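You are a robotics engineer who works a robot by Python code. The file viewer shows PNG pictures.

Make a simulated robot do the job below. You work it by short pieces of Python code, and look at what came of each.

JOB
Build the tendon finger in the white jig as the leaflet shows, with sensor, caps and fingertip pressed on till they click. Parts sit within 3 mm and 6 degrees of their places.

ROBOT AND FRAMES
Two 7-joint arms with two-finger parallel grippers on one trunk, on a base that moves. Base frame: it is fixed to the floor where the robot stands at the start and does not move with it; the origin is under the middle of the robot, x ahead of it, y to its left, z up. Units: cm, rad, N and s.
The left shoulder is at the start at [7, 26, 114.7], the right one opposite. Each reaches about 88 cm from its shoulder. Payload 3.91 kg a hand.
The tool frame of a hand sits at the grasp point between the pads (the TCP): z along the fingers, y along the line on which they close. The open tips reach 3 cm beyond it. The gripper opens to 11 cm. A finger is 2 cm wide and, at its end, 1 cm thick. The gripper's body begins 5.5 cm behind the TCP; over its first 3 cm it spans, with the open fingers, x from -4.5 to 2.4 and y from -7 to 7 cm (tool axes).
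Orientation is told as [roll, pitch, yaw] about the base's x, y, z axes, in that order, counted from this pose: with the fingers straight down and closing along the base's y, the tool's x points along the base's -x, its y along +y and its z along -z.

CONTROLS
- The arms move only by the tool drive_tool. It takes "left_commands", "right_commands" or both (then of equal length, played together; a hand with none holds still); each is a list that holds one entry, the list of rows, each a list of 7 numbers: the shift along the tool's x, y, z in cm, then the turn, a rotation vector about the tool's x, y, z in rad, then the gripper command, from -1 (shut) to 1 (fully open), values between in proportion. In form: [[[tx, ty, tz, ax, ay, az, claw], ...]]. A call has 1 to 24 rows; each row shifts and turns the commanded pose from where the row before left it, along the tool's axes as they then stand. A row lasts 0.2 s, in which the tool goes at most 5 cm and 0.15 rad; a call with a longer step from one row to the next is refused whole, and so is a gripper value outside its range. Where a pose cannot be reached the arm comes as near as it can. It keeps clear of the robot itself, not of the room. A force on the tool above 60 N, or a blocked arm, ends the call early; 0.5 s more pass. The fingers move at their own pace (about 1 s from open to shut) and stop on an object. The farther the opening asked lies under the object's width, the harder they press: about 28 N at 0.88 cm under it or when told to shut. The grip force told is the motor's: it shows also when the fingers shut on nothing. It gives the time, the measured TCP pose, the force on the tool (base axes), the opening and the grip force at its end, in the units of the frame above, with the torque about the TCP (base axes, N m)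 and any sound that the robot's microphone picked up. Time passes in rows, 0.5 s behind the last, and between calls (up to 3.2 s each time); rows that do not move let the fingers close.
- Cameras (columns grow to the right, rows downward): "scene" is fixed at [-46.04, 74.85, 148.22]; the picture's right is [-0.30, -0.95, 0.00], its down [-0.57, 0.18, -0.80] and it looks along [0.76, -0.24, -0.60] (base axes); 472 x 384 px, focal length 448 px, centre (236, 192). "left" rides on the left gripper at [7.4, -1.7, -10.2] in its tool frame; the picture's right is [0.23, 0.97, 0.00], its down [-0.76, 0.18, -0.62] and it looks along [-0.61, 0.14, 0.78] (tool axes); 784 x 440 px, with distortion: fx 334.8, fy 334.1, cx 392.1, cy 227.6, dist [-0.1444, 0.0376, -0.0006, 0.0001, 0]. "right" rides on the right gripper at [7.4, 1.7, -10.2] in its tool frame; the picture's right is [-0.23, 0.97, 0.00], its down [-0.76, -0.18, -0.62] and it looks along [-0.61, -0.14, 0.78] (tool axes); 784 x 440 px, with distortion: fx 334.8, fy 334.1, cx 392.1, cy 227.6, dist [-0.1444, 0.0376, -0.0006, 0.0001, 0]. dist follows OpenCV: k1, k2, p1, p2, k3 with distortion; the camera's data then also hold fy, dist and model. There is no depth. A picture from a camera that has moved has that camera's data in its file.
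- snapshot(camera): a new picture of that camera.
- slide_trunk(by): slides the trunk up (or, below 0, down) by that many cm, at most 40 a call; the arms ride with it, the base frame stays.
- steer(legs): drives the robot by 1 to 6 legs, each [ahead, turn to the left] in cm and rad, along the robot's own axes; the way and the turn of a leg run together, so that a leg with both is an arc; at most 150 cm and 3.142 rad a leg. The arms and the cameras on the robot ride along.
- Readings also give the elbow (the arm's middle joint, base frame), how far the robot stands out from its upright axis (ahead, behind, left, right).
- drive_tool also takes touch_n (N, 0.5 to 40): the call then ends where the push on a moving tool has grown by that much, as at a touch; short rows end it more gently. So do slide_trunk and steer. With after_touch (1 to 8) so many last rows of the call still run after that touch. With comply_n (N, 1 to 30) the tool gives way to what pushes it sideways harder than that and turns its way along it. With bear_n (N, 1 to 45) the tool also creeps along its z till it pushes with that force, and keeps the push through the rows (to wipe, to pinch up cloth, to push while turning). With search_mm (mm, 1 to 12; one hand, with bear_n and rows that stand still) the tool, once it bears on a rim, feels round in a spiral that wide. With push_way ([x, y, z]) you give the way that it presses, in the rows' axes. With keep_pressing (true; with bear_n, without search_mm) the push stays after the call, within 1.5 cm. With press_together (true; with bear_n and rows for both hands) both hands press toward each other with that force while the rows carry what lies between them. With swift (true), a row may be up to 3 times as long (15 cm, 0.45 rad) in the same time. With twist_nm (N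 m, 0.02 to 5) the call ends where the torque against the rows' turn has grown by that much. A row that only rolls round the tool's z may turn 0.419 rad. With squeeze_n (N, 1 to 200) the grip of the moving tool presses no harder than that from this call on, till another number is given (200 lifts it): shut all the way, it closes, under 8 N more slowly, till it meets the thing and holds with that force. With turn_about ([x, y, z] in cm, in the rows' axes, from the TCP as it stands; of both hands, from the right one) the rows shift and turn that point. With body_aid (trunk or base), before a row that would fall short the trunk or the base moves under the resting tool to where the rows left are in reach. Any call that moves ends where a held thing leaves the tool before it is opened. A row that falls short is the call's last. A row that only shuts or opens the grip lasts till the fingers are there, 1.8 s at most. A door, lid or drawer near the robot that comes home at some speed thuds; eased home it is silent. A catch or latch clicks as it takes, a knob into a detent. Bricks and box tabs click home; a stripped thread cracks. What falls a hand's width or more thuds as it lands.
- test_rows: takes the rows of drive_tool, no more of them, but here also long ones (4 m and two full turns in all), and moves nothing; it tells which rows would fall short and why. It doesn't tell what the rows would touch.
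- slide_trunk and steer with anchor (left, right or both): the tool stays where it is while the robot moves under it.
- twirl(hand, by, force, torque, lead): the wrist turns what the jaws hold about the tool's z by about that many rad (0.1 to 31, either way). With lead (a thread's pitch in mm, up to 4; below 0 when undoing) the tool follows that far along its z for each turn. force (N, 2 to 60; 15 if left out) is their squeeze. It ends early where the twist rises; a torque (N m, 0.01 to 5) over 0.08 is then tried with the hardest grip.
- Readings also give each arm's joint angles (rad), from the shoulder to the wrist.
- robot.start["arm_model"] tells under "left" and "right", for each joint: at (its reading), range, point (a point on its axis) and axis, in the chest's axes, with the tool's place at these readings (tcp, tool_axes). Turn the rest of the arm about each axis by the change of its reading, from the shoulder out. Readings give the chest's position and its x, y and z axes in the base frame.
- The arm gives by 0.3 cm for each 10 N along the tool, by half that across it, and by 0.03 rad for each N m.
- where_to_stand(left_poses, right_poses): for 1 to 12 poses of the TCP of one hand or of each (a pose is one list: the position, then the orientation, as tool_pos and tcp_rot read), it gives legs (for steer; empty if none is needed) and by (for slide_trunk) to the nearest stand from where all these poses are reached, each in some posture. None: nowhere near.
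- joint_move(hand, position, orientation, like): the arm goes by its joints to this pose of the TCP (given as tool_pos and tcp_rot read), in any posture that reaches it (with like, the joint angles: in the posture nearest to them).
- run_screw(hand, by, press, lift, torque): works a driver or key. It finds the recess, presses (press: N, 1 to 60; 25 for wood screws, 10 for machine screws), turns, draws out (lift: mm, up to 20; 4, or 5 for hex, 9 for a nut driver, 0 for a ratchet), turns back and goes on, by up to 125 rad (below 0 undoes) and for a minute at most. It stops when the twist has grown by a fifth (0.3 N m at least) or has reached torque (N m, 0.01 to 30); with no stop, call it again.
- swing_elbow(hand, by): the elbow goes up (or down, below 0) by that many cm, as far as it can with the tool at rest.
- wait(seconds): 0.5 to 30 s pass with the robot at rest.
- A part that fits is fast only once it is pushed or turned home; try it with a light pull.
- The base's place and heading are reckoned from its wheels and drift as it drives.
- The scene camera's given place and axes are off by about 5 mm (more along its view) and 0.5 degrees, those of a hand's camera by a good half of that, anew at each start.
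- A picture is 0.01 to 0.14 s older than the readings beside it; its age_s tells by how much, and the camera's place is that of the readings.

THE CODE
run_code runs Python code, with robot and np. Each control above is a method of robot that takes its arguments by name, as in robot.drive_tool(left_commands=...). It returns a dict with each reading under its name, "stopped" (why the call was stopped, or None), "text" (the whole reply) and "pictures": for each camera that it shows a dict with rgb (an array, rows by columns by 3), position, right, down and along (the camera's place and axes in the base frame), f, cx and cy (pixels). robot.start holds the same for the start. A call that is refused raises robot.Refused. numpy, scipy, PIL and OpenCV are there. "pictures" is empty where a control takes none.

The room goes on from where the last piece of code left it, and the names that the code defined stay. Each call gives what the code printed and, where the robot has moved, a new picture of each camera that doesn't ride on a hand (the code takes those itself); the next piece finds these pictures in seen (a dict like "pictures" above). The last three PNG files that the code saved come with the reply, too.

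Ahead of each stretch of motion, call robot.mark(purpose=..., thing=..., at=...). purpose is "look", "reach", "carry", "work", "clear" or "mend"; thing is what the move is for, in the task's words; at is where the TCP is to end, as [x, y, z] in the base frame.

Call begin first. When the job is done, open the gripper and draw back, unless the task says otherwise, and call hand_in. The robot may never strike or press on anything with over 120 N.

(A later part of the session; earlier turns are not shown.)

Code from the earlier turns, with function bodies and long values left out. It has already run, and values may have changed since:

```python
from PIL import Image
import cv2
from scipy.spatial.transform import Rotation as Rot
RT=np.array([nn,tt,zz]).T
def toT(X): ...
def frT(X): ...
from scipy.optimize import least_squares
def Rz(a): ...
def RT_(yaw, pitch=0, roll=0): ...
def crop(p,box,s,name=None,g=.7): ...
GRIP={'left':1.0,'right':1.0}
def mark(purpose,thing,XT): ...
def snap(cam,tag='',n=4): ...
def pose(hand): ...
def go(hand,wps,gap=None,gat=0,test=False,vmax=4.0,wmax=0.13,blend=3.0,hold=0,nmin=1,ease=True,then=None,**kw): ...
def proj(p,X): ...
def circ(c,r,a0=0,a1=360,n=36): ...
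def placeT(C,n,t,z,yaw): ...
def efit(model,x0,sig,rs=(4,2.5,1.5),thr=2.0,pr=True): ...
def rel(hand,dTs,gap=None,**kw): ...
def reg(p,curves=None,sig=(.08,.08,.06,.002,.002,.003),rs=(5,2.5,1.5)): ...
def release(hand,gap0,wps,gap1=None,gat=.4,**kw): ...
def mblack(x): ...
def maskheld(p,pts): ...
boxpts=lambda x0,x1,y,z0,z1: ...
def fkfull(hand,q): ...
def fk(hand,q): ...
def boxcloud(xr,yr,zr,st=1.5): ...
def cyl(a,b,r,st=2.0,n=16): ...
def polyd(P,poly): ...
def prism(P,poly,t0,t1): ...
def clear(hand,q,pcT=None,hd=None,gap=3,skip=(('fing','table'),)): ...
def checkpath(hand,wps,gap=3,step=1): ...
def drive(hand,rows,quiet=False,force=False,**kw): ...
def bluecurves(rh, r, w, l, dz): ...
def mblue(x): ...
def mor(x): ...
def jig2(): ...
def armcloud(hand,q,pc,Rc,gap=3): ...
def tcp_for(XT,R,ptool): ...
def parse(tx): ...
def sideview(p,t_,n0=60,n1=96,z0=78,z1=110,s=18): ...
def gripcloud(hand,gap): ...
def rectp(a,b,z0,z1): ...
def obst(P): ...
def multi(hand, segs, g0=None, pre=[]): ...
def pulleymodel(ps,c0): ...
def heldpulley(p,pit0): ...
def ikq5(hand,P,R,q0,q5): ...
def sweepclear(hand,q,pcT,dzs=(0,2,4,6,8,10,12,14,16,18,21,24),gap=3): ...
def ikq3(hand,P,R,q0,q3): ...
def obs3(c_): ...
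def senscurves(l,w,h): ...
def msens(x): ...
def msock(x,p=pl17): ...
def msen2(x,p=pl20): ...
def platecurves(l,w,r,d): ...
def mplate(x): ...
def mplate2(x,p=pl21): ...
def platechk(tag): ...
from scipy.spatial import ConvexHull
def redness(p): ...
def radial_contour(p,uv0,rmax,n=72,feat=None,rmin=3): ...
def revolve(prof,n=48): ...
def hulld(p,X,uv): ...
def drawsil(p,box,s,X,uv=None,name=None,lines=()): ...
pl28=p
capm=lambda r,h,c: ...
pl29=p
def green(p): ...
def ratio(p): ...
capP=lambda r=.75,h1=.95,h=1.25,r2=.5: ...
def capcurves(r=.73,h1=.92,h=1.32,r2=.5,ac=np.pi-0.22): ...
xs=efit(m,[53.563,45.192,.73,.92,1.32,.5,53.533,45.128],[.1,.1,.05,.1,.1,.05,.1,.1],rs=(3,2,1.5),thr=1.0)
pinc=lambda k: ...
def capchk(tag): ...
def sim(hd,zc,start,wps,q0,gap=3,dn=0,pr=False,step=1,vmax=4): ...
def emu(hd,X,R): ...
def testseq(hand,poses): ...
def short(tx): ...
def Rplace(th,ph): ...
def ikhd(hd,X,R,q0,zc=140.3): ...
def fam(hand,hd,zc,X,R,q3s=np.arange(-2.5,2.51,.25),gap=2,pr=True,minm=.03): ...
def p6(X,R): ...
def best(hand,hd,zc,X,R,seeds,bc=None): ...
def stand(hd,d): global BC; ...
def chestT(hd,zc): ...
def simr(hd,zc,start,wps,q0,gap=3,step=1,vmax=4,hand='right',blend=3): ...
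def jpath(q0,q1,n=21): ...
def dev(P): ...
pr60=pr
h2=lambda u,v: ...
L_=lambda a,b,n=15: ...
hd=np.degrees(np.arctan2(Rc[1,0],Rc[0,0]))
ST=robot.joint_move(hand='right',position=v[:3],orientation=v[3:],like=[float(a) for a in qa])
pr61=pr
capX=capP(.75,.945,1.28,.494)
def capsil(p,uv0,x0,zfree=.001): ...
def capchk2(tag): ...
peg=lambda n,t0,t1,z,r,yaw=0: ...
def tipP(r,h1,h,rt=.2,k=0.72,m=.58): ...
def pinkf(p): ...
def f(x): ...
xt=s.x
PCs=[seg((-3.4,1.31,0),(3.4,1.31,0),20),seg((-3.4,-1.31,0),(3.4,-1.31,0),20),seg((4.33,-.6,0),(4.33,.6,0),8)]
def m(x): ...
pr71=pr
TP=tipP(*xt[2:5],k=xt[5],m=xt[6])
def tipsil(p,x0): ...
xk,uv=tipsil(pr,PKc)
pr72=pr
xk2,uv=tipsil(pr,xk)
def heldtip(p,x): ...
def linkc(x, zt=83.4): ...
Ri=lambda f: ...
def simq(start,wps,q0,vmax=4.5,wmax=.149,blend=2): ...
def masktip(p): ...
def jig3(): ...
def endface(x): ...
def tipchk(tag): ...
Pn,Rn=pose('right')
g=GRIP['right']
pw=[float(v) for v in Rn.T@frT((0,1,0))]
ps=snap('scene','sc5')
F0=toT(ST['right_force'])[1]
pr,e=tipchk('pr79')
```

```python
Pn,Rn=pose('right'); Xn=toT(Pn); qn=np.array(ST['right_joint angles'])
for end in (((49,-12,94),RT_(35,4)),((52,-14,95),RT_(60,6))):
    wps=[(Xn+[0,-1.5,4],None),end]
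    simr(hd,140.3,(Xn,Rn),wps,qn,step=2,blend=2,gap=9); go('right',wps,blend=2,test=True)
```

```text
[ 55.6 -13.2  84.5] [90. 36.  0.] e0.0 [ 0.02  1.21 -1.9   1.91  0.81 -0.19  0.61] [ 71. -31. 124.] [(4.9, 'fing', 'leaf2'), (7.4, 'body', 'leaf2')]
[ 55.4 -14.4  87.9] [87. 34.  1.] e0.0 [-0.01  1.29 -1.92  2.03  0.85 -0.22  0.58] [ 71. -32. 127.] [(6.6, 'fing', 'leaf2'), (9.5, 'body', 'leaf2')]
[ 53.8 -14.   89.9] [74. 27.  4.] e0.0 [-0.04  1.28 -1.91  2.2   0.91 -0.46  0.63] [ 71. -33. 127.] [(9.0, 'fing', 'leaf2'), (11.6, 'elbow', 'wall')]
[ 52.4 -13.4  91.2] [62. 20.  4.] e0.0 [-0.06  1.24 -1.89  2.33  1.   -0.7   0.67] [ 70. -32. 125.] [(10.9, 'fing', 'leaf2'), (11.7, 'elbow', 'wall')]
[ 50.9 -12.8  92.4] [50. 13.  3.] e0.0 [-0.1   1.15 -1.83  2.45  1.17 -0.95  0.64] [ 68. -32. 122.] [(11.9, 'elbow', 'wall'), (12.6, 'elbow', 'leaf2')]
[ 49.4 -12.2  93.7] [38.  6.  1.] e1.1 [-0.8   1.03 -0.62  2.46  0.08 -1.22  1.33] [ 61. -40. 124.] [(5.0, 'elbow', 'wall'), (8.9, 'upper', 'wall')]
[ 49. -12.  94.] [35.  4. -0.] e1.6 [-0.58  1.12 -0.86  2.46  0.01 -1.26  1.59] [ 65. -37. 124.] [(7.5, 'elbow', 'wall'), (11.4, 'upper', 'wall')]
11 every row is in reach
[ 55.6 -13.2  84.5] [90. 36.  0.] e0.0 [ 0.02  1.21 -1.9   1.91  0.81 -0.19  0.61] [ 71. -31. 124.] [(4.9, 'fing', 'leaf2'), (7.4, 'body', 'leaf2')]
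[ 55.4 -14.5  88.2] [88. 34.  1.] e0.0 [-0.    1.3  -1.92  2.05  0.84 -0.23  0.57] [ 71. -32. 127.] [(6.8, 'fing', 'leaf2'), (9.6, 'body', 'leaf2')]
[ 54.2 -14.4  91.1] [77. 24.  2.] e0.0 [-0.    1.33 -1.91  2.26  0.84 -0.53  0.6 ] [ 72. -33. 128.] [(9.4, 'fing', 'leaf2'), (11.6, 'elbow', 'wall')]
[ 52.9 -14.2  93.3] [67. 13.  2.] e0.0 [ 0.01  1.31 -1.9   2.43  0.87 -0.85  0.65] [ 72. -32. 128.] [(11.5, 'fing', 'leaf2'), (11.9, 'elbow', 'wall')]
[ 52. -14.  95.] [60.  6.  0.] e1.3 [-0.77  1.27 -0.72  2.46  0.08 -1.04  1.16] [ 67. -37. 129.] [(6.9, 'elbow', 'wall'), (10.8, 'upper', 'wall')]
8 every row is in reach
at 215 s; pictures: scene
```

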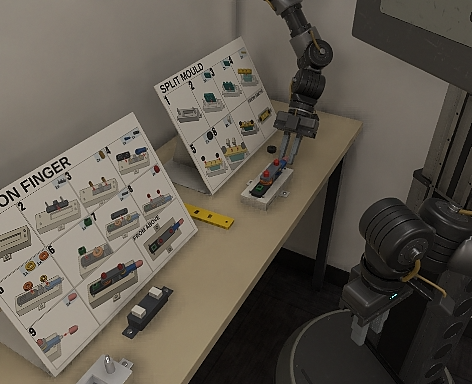

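```python
wps=[(Xn+[0,-1.8,3.2],None),((55,-20,95),RT_(84,18))]
simr(hd,140.3,(Xn,Rn),wps,qn,step=2,blend=2,gap=8)
mark('clear','pink fingertip',(55,-20,95))
release('right',3.6,wps,gap1=8,vmax=3.5,blend=2)
pr=snap('right','pr80',n=8); pr80=pr; reg(pr,jig2(),sig=(.2,.2,.08,.002,.002,.005))
crop(pr,(300,80,490,270),7,'a.png',.7)
ps=snap('scene','sc6',n=8); crop(ps,(230,120,330,220),10,'b.png',.9)
```

```text
[ 55.6 -13.2  84.5] [90. 36.  0.] e0.0 [ 0.02  1.21 -1.9   1.91  0.81 -0.19  0.61] [ 71. -31. 124.] [(5.4, 'fing', 'leaf2'), (7.6, 'body', 'leaf2')]
[ 55.5 -15.7  88.7] [89. 33.  1.] e0.0 [-0.01  1.32 -1.93  2.05  0.84 -0.21  0.55] [ 71. -33. 128.] [(7.4, 'fing', 'leaf2'), (10.0, 'body', 'leaf2')]
[ 55.1 -19.2  93.7] [85. 21.  0.] e0.0 [-0.04  1.46 -1.96  2.29  0.83 -0.43  0.5 ] [ 72. -34. 133.] [(10.2, 'fing', 'leaf2'), (10.5, 'elbow', 'wall')]
[ 55. -20.  95.] [84. 18.  0.] e0.0 [-0.05  1.49 -1.97  2.34  0.83 -0.48  0.49] [ 73. -34. 135.] [(10.3, 'elbow', 'wall'), (11.0, 'fing', 'leaf2')]
t=217.2 right T [ 54.77 -20.02  94.96] ypr [83.5 17.7 -0.1] F [ 0.7 -0.1 -0.3] M [-0.    0.01  0.03] gap 8.03 gf 0.0 | q [-0.08  1.48 -1.94  2.34  0.84 -0.49  0.48] elb [ 72. -34. 134.] zc 140.28 stop: None []
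fit [ 0.03  -0.051 -0.018  0.    -0.     0.003] n 143/150 med 0.10 px
reg pr80 [ 54.754 -20.074  94.94 ] [83.65  17.738 -0.119]
at 217 s; pictures: scene, a.png, b.png
```

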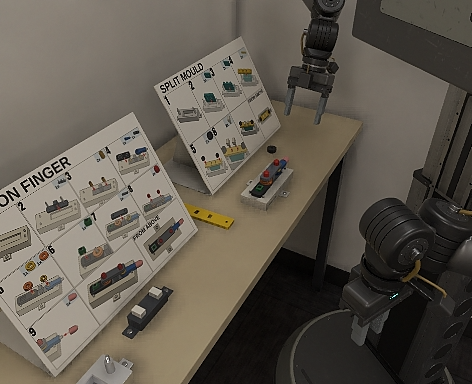

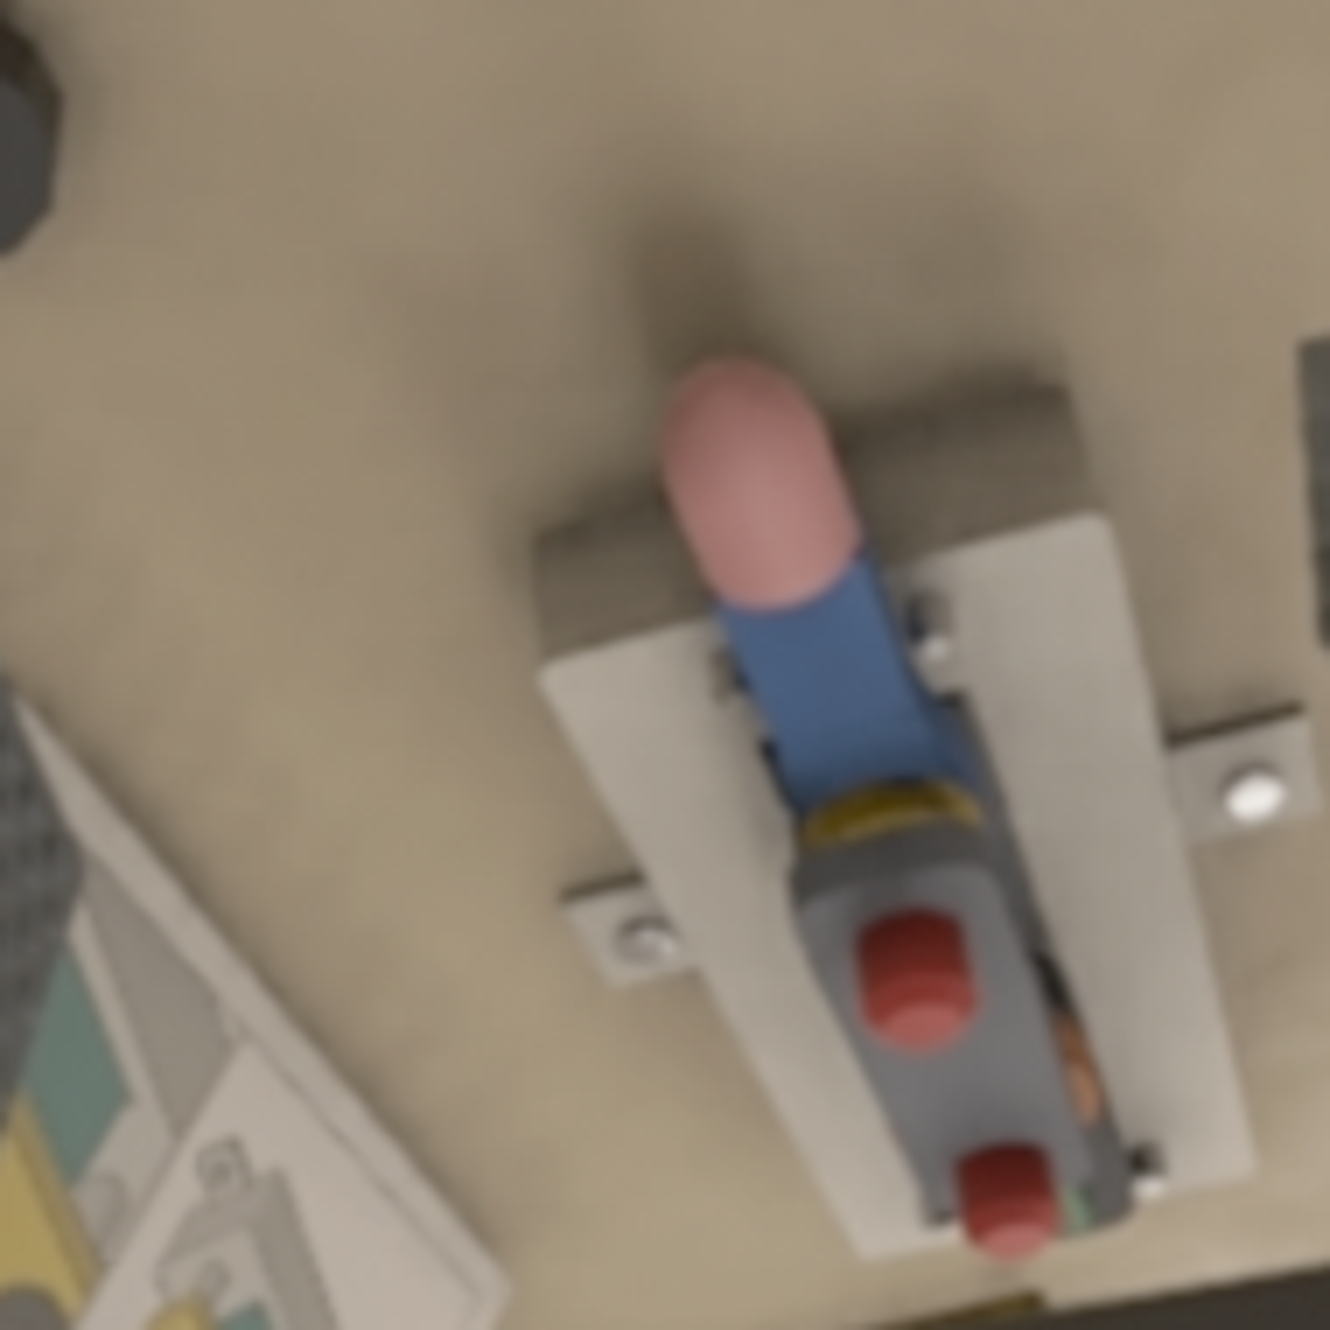

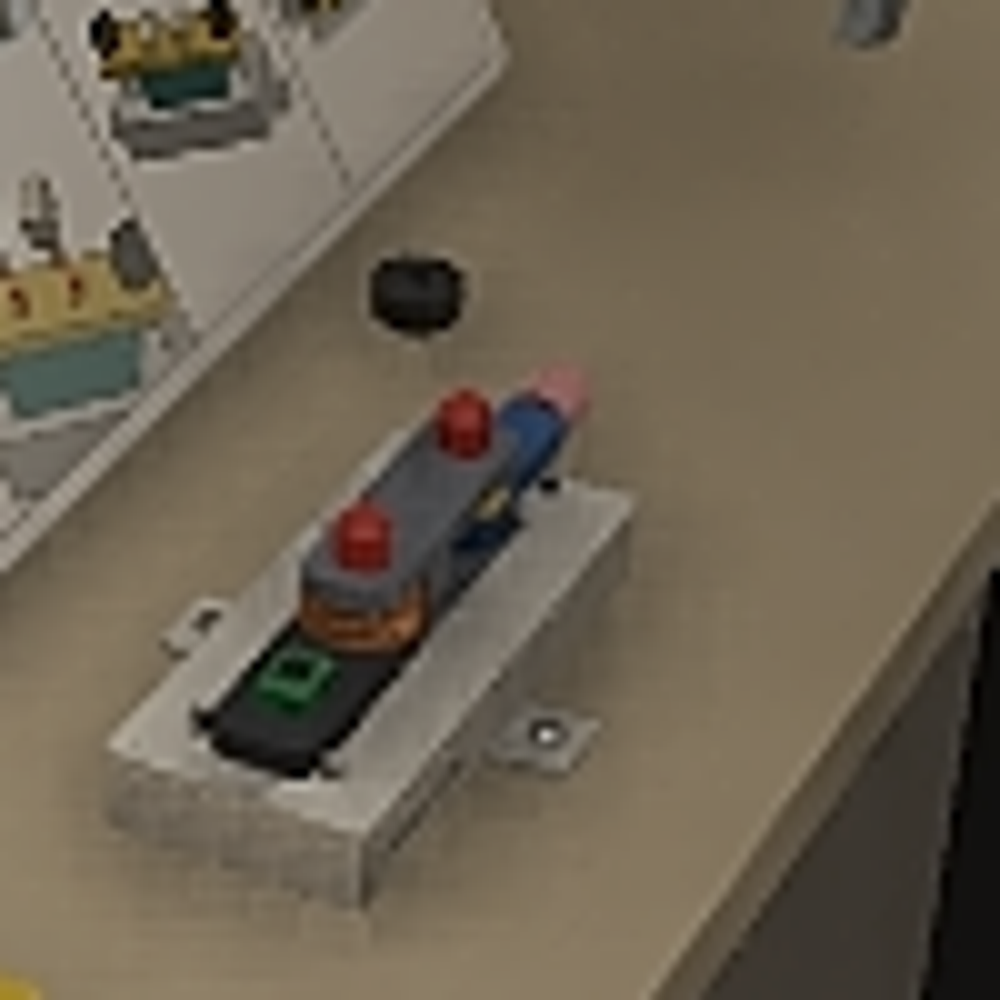

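```python
def tipw(x):
    R_=Rz(np.radians(x[3]))@Rot.from_euler('x',90+x[4],degrees=True).as_matrix(); return (TP@R_.T+x[:3])@RT.T
u0=proj(pr80,frT((55.58,-11.5,82.83)))[0]; uv=radial_contour(pr80,u0,24,feat=redness(pr80),rmin=5)
s=least_squares(lambda x:np.r_[hulld(pr80,tipw(x),uv)+x[5],(x[2]-82.83)/.02,x[4]/3],[55.58,-10.4,82.83,0,0,0],loss='soft_l1',f_scale=.4); print('fingertip rim n,t,z, yaw, pitch',s.x)
def m(x): return [(pr80,placeT(C,x[0],x[1],x[2],x[3])) for C in PCs]
xp=efit(m,[55.6,-2.45,84.9,-90.4],[.1,.15,.03,1],rs=(2.5,1.5),thr=1.5)
CR2=capcurves(*xs[2:6],ac=np.pi-.1)
def m2(x): return [(pr80,placeT(C,x[0],xp[1]-3,x[1],90)) for C in CR2[:3]]+[(pr80,placeT(C,x[2],xp[1]+3,x[3],90)) for C in CR2[:3]]
xcc=efit(m2,[55.58,85.05,55.62,85.05],[.1,.3,.1,.3],rs=(2.5,1.5),thr=1)
xl=efit(lambda x:[(pr80,C) for C in (linkc(x,83.33)[i] for i in (0,1,3,4))],[55.58,-10.45,90,.91],[.2,.001,2,.02],rs=(2,1.5))
drawsil(pr80,(360,110,500,270),8,tipw(s.x),None,'a.png',lines=[C for q_,C in m(xp)+m2(xcc)])
s0=robot.start['pictures']['scene']['rgb']
Image.fromarray(np.hstack([s0,ps['rgb']])).resize((472*4,384*2),Image.BICUBIC).save('b.png')
```

```text
fingertip rim n,t,z, yaw, pitch [ 55.609 -10.379  82.83   -0.176   6.819  -0.352]
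fit [ 55.653  -2.31   84.913 -90.525] n 48/48 med 0.18 px
fit [55.611 85.055 55.653 85.077] n 72/76 med 0.13 px
fit [ 55.599 -10.45   89.775   0.898] n 39/48 med 0.14 px
at 217 s; pictures: a.png, b.png
```

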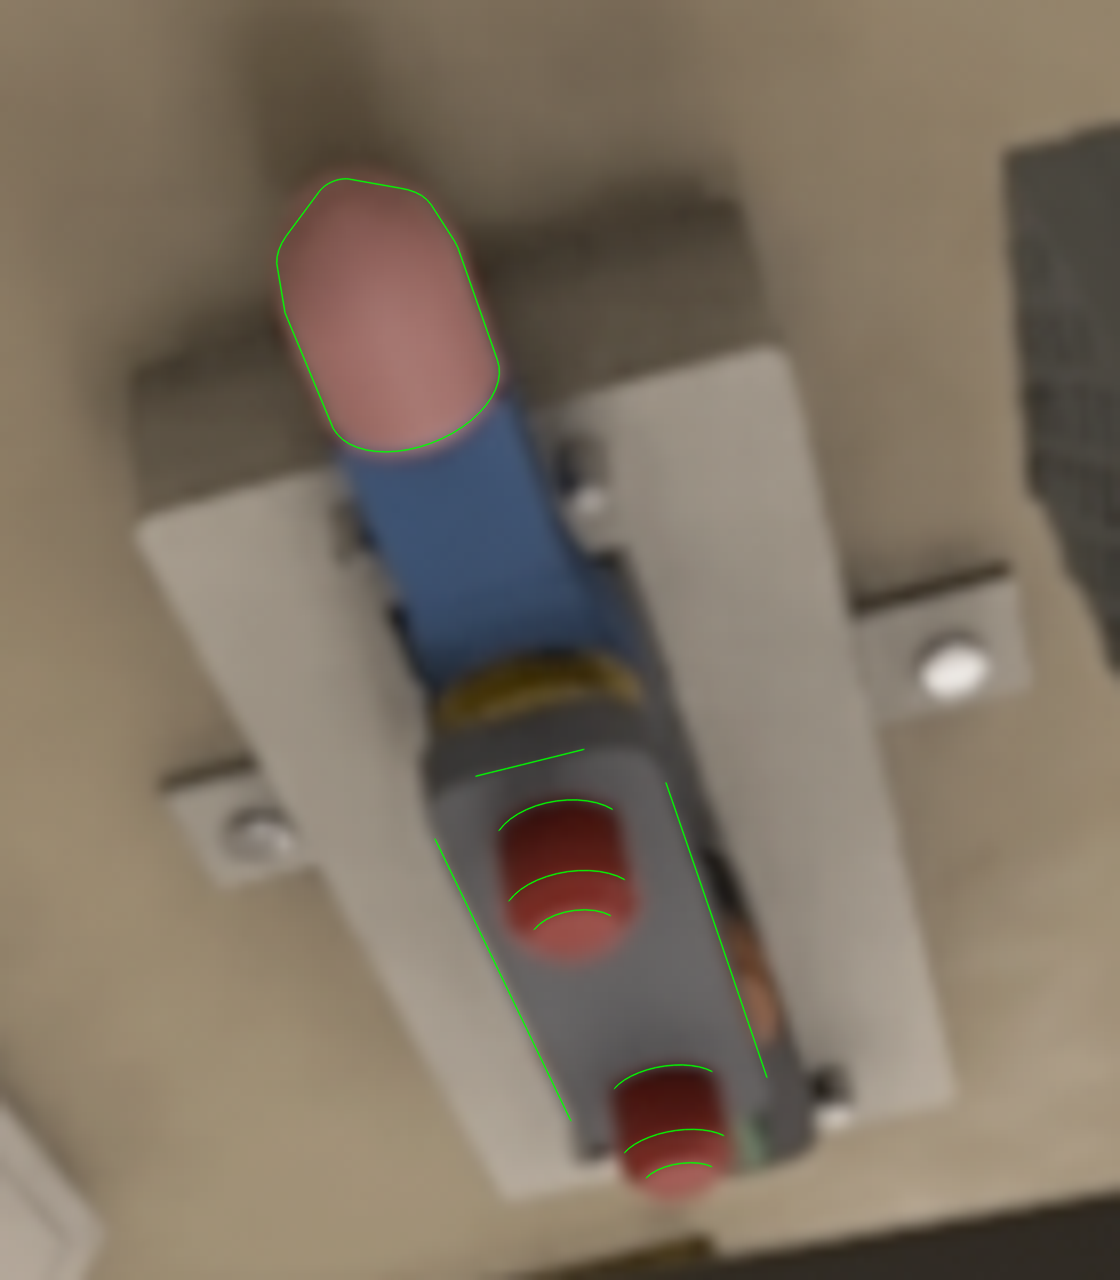

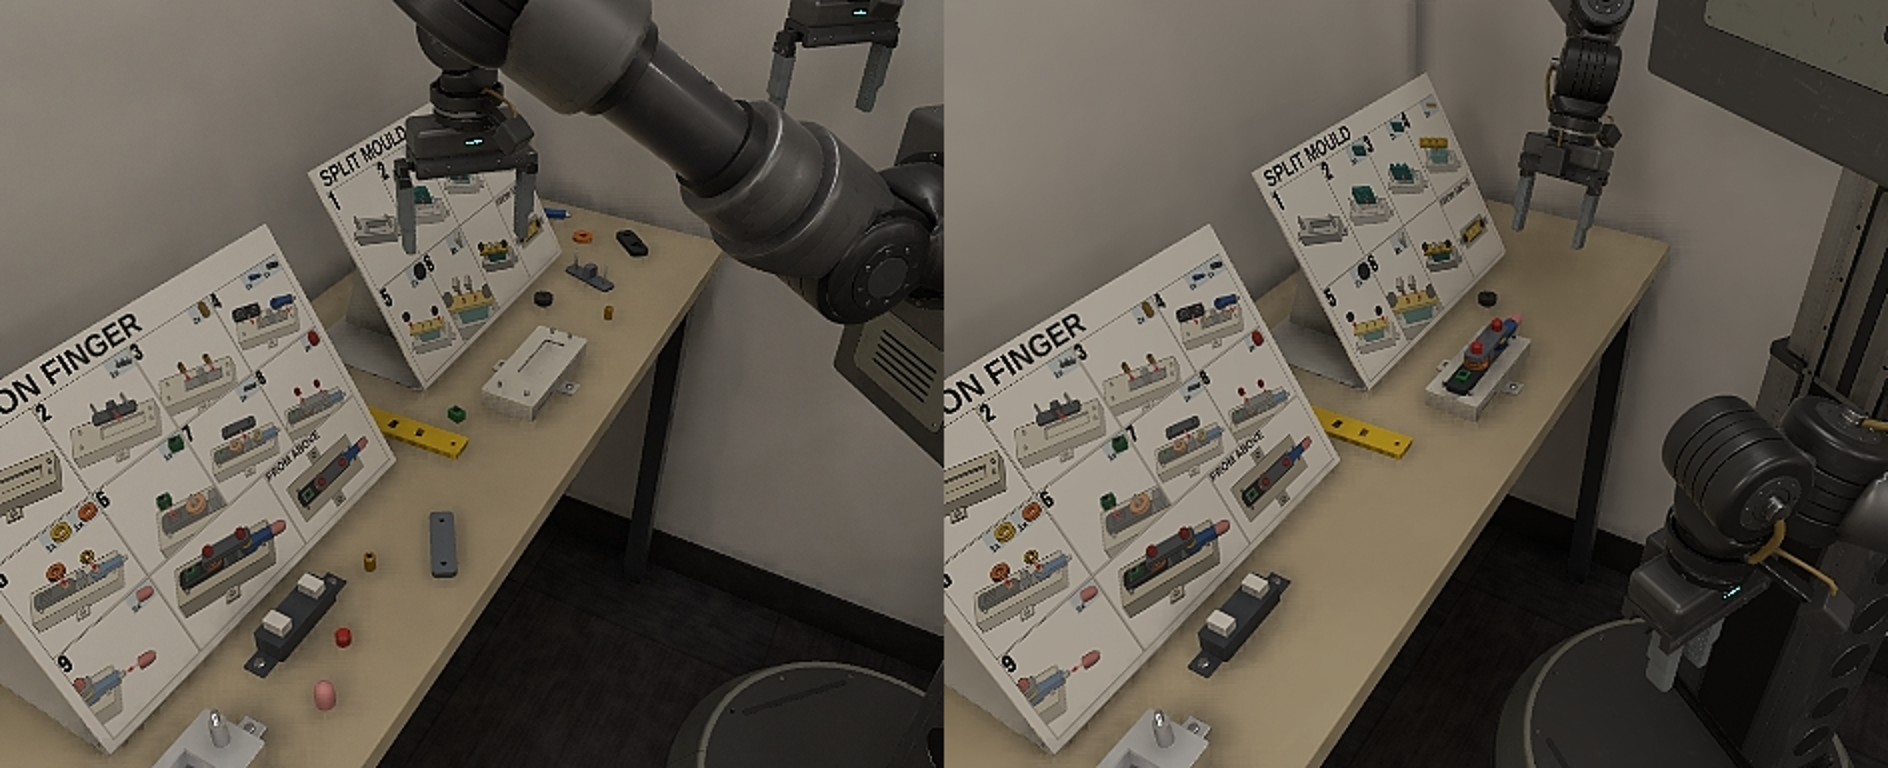

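```python
for q_,c_,uvt in ((pr72,xk2[:2],(385.75,166.6)),(pl29,xt[:2]+xt[9:11],(483+(252.5)/5-.5,33+261.5/5-.5)),(pl28,xt[:2]+xt[7:9],(465+227.5/5-.5,12+245.5/5-.5))):
    hs=np.arange(2.2,3.1,.01); d=np.linalg.norm(proj(q_,np.array([frT((c_[0],c_[1],80+h)) for h in hs]))-uvt,axis=1); print(q_['tag'],'height',hs[d.argmin()],d.min())
# scene camera: local correction from the jig's edges and caps
def sc_shift(X,d): return X+d[0]*np.array(ps['right'])+d[1]*np.array(ps['down'])
capsW=[placeT(capX,55.61,-5.31,85.05,0),placeT(capX,55.65,.69,85.07,0)]
r_=np.clip(redness(ps)-45,0,None); obs=[]
for cx,cy in ((276,162),(266,173)):
    w=r_[cy-4:cy+5,cx-4:cx+5]; w=np.minimum(w,w.max()*.5); yy,xx=np.mgrid[cy-4:cy+5,cx-4:cx+5]; obs.append(((w*xx).sum()/w.sum(),(w*yy).sum()/w.sum()))
cen=lambda X:(lambda q:(q.min(0)+q.max(0))/2)(proj(ps,X))
dd=least_squares(lambda d:np.concatenate([cen(sc_shift(X,d))-o for X,o in zip(capsW,obs)]),[0,0]); print(dd.x,dd.fun)
ims=[]
def tipw2(P,x):
    R_=Rz(np.radians(x[3]))@Rot.from_euler('x',90+x[4],degrees=True).as_matrix(); return (P@R_.T+x[:3])@RT.T
TP2=revolve([(.9,0),(.9,1.5),(.8,1.95),(.55,2.35),(.2,2.6)])
for P_,pt in ((TP,7),(TP2,0)):
    X=tipw2(P_,[55.6,-10.38,82.83,0,pt]); ims.append(np.hstack([drawsil(ps,(268,148,298,178),20,sc_shift(X,dd.x)),drawsil(pr80,(384,124,434,174),12,X)]))
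Image.fromarray(np.vstack(ims)).save('a.png')
ims=[]
for q_,c_,w in ((pr72,xk2,40),(pr71,xk,40),(pr61,xt[:2]+xt[15:17],20),(pr60,xt[:2]+xt[13:15],20)):
    ui=proj(q_,frT((c_[0],c_[1],81.2)))[0].astype(int); ims.append(drawsil(q_,(ui[0]-w,ui[1]-w,ui[0]+w,ui[1]+w),240//w,placeT(TP2,c_[0],c_[1],80,0),lines=[placeT(circ((0,0,2.6),.2),c_[0],c_[1],80,0)]))
Image.fromarray(np.hstack(ims)).save('b.png')
```

```text
pr72 height 2.5099999999999936 0.23598252089677504
pl29 height 2.5599999999999925 0.09991568660963149
pl28 height 2.589999999999992 0.07208632585116194
[-0.848  0.961] [ 0.054  0.151 -0.052 -0.146]
at 217 s; pictures: a.png, b.png
```

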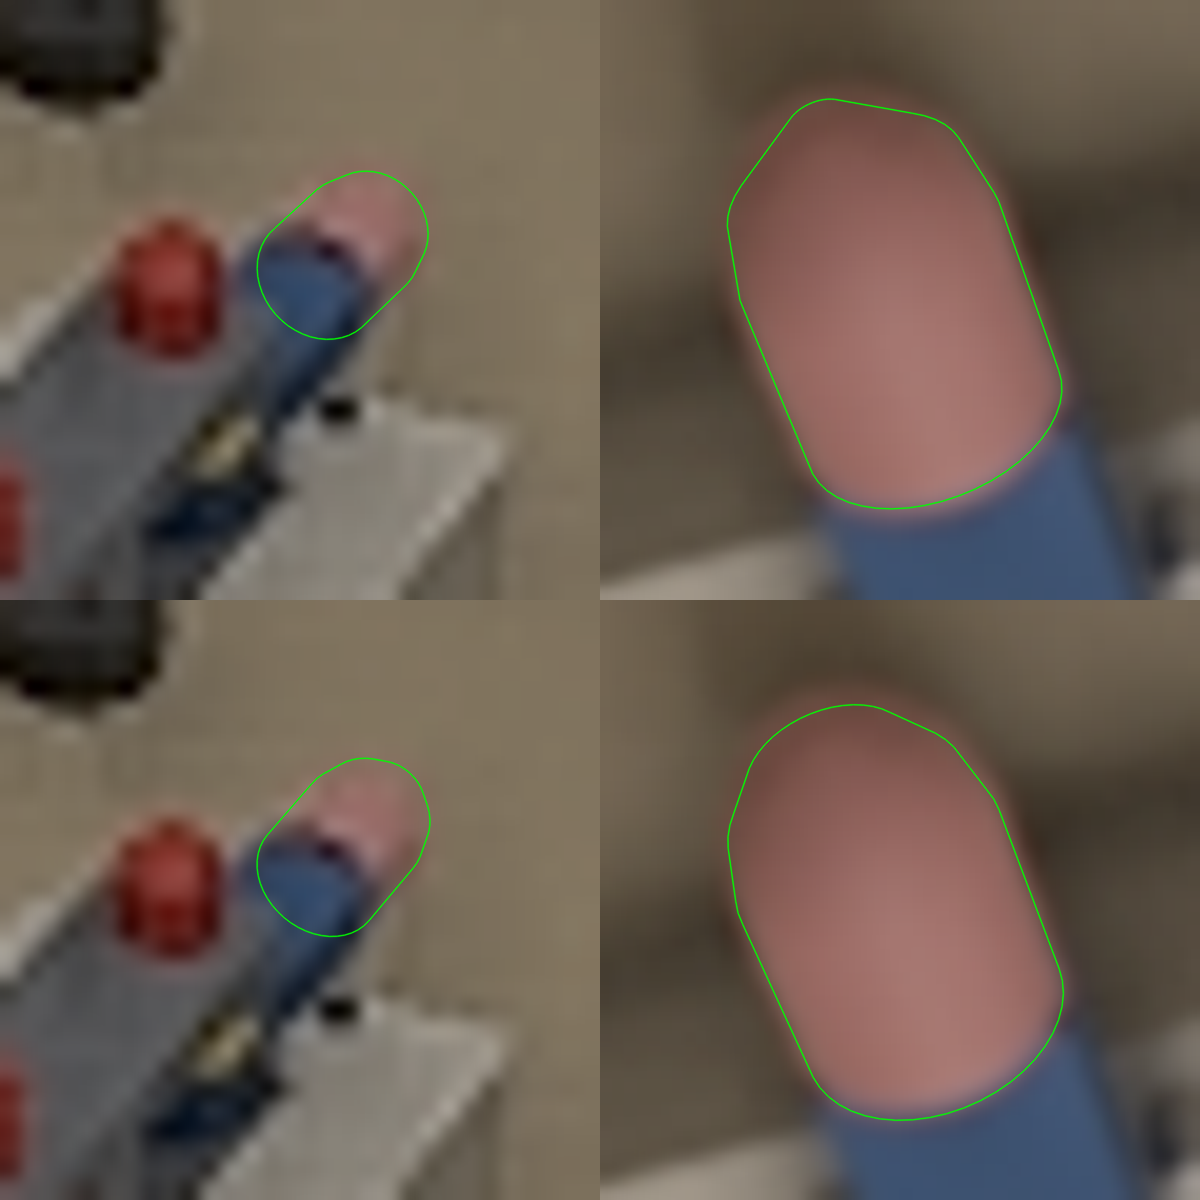

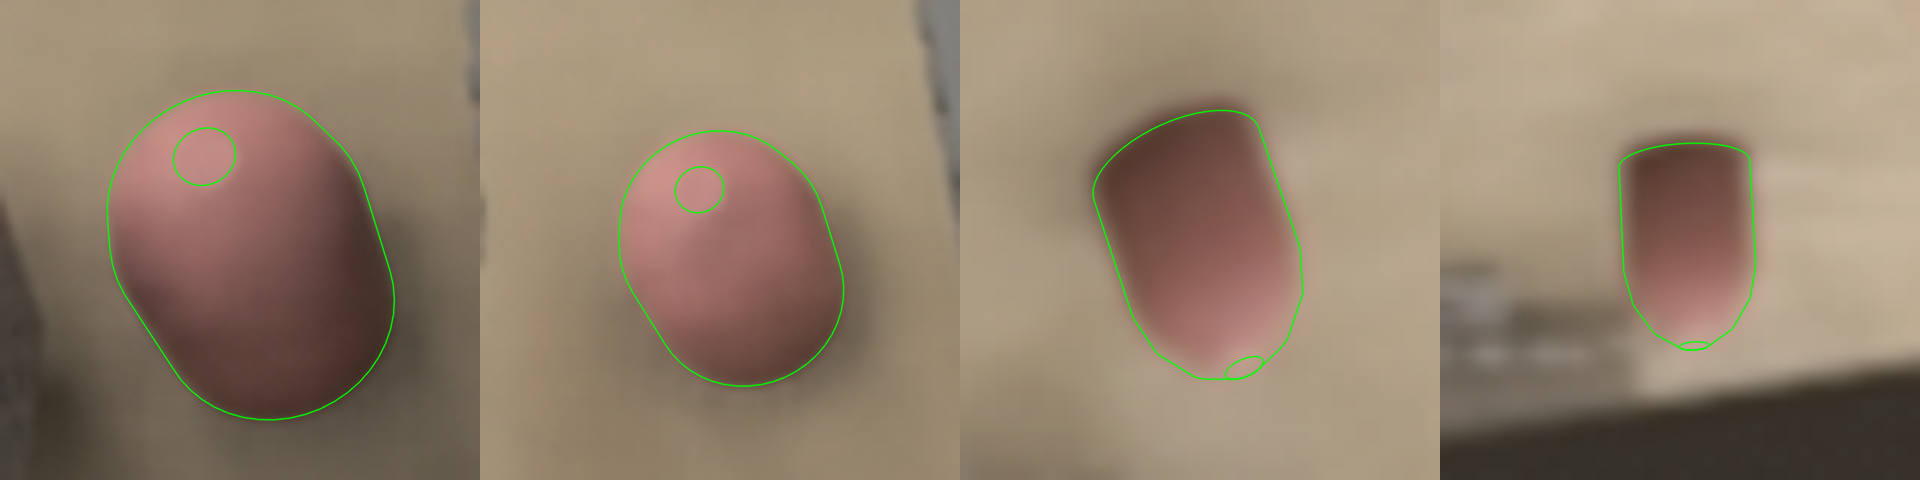

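```python
from scipy.ndimage import gaussian_filter
def render(p,X,box,ss=8,blur=.7):
    q_=proj(p,X); q_=q_[ConvexHull(q_).vertices]; m_=np.zeros(((box[3]-box[1])*ss,(box[2]-box[0])*ss),np.uint8)
    cv2.fillConvexPoly(m_,np.round(((q_+.5-np.array(box[:2]))*ss-.5)*16).astype(np.int32),255,cv2.LINE_AA,4)
    return gaussian_filter(m_.reshape(box[3]-box[1],ss,-1,ss).mean((1,3))/255,blur)
s=least_squares(lambda x:np.r_[hulld(pr80,tipw2(TP2,x),uv)+x[5],(x[2]-82.83)/.02,x[4]/10],[55.58,-10.4,82.83,0,0,0],loss='soft_l1',f_scale=.4); print('hand camera',s.x,np.abs(s.fun[:-2]).mean())
bx=(280,152,294,162); F=redness(ps)[bx[1]:bx[3],bx[0]:bx[2]]; yy,xx=np.mgrid[bx[1]:bx[3],bx[0]:bx[2]]; ok=(yy<158.5+(xx-282)*.5)
for pt in (-6,-3,0,3,6,9):
    M=render(ps,sc_shift(tipw2(TP2,[s.x[0],s.x[1],82.83,0,pt]),dd.x),bx)
    A=np.c_[M[ok],np.ones(ok.sum())]; c_,*_=np.linalg.lstsq(A,F[ok],rcond=None); print('scene: tilt',pt,'rms',np.std(A@c_-F[ok]).round(2),c_.round(1))
```

```text
hand camera [ 55.61  -10.398  82.83   -0.863   3.07   -0.161] 0.10585892767989183
scene: tilt -6 rms 2.87 [24.1 12.3]
scene: tilt -3 rms 2.33 [25.  12.4]
scene: tilt 0 rms 1.92 [25.7 12.6]
scene: tilt 3 rms 1.72 [26.4 12.8]
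scene: tilt 6 rms 1.86 [27.2 13. ]
scene: tilt 9 rms 2.3 [27.7 13.3]
at 217 s; pictures: none, as the robot has not moved
```

Request:
hand_in()

```text
Handed in.
```

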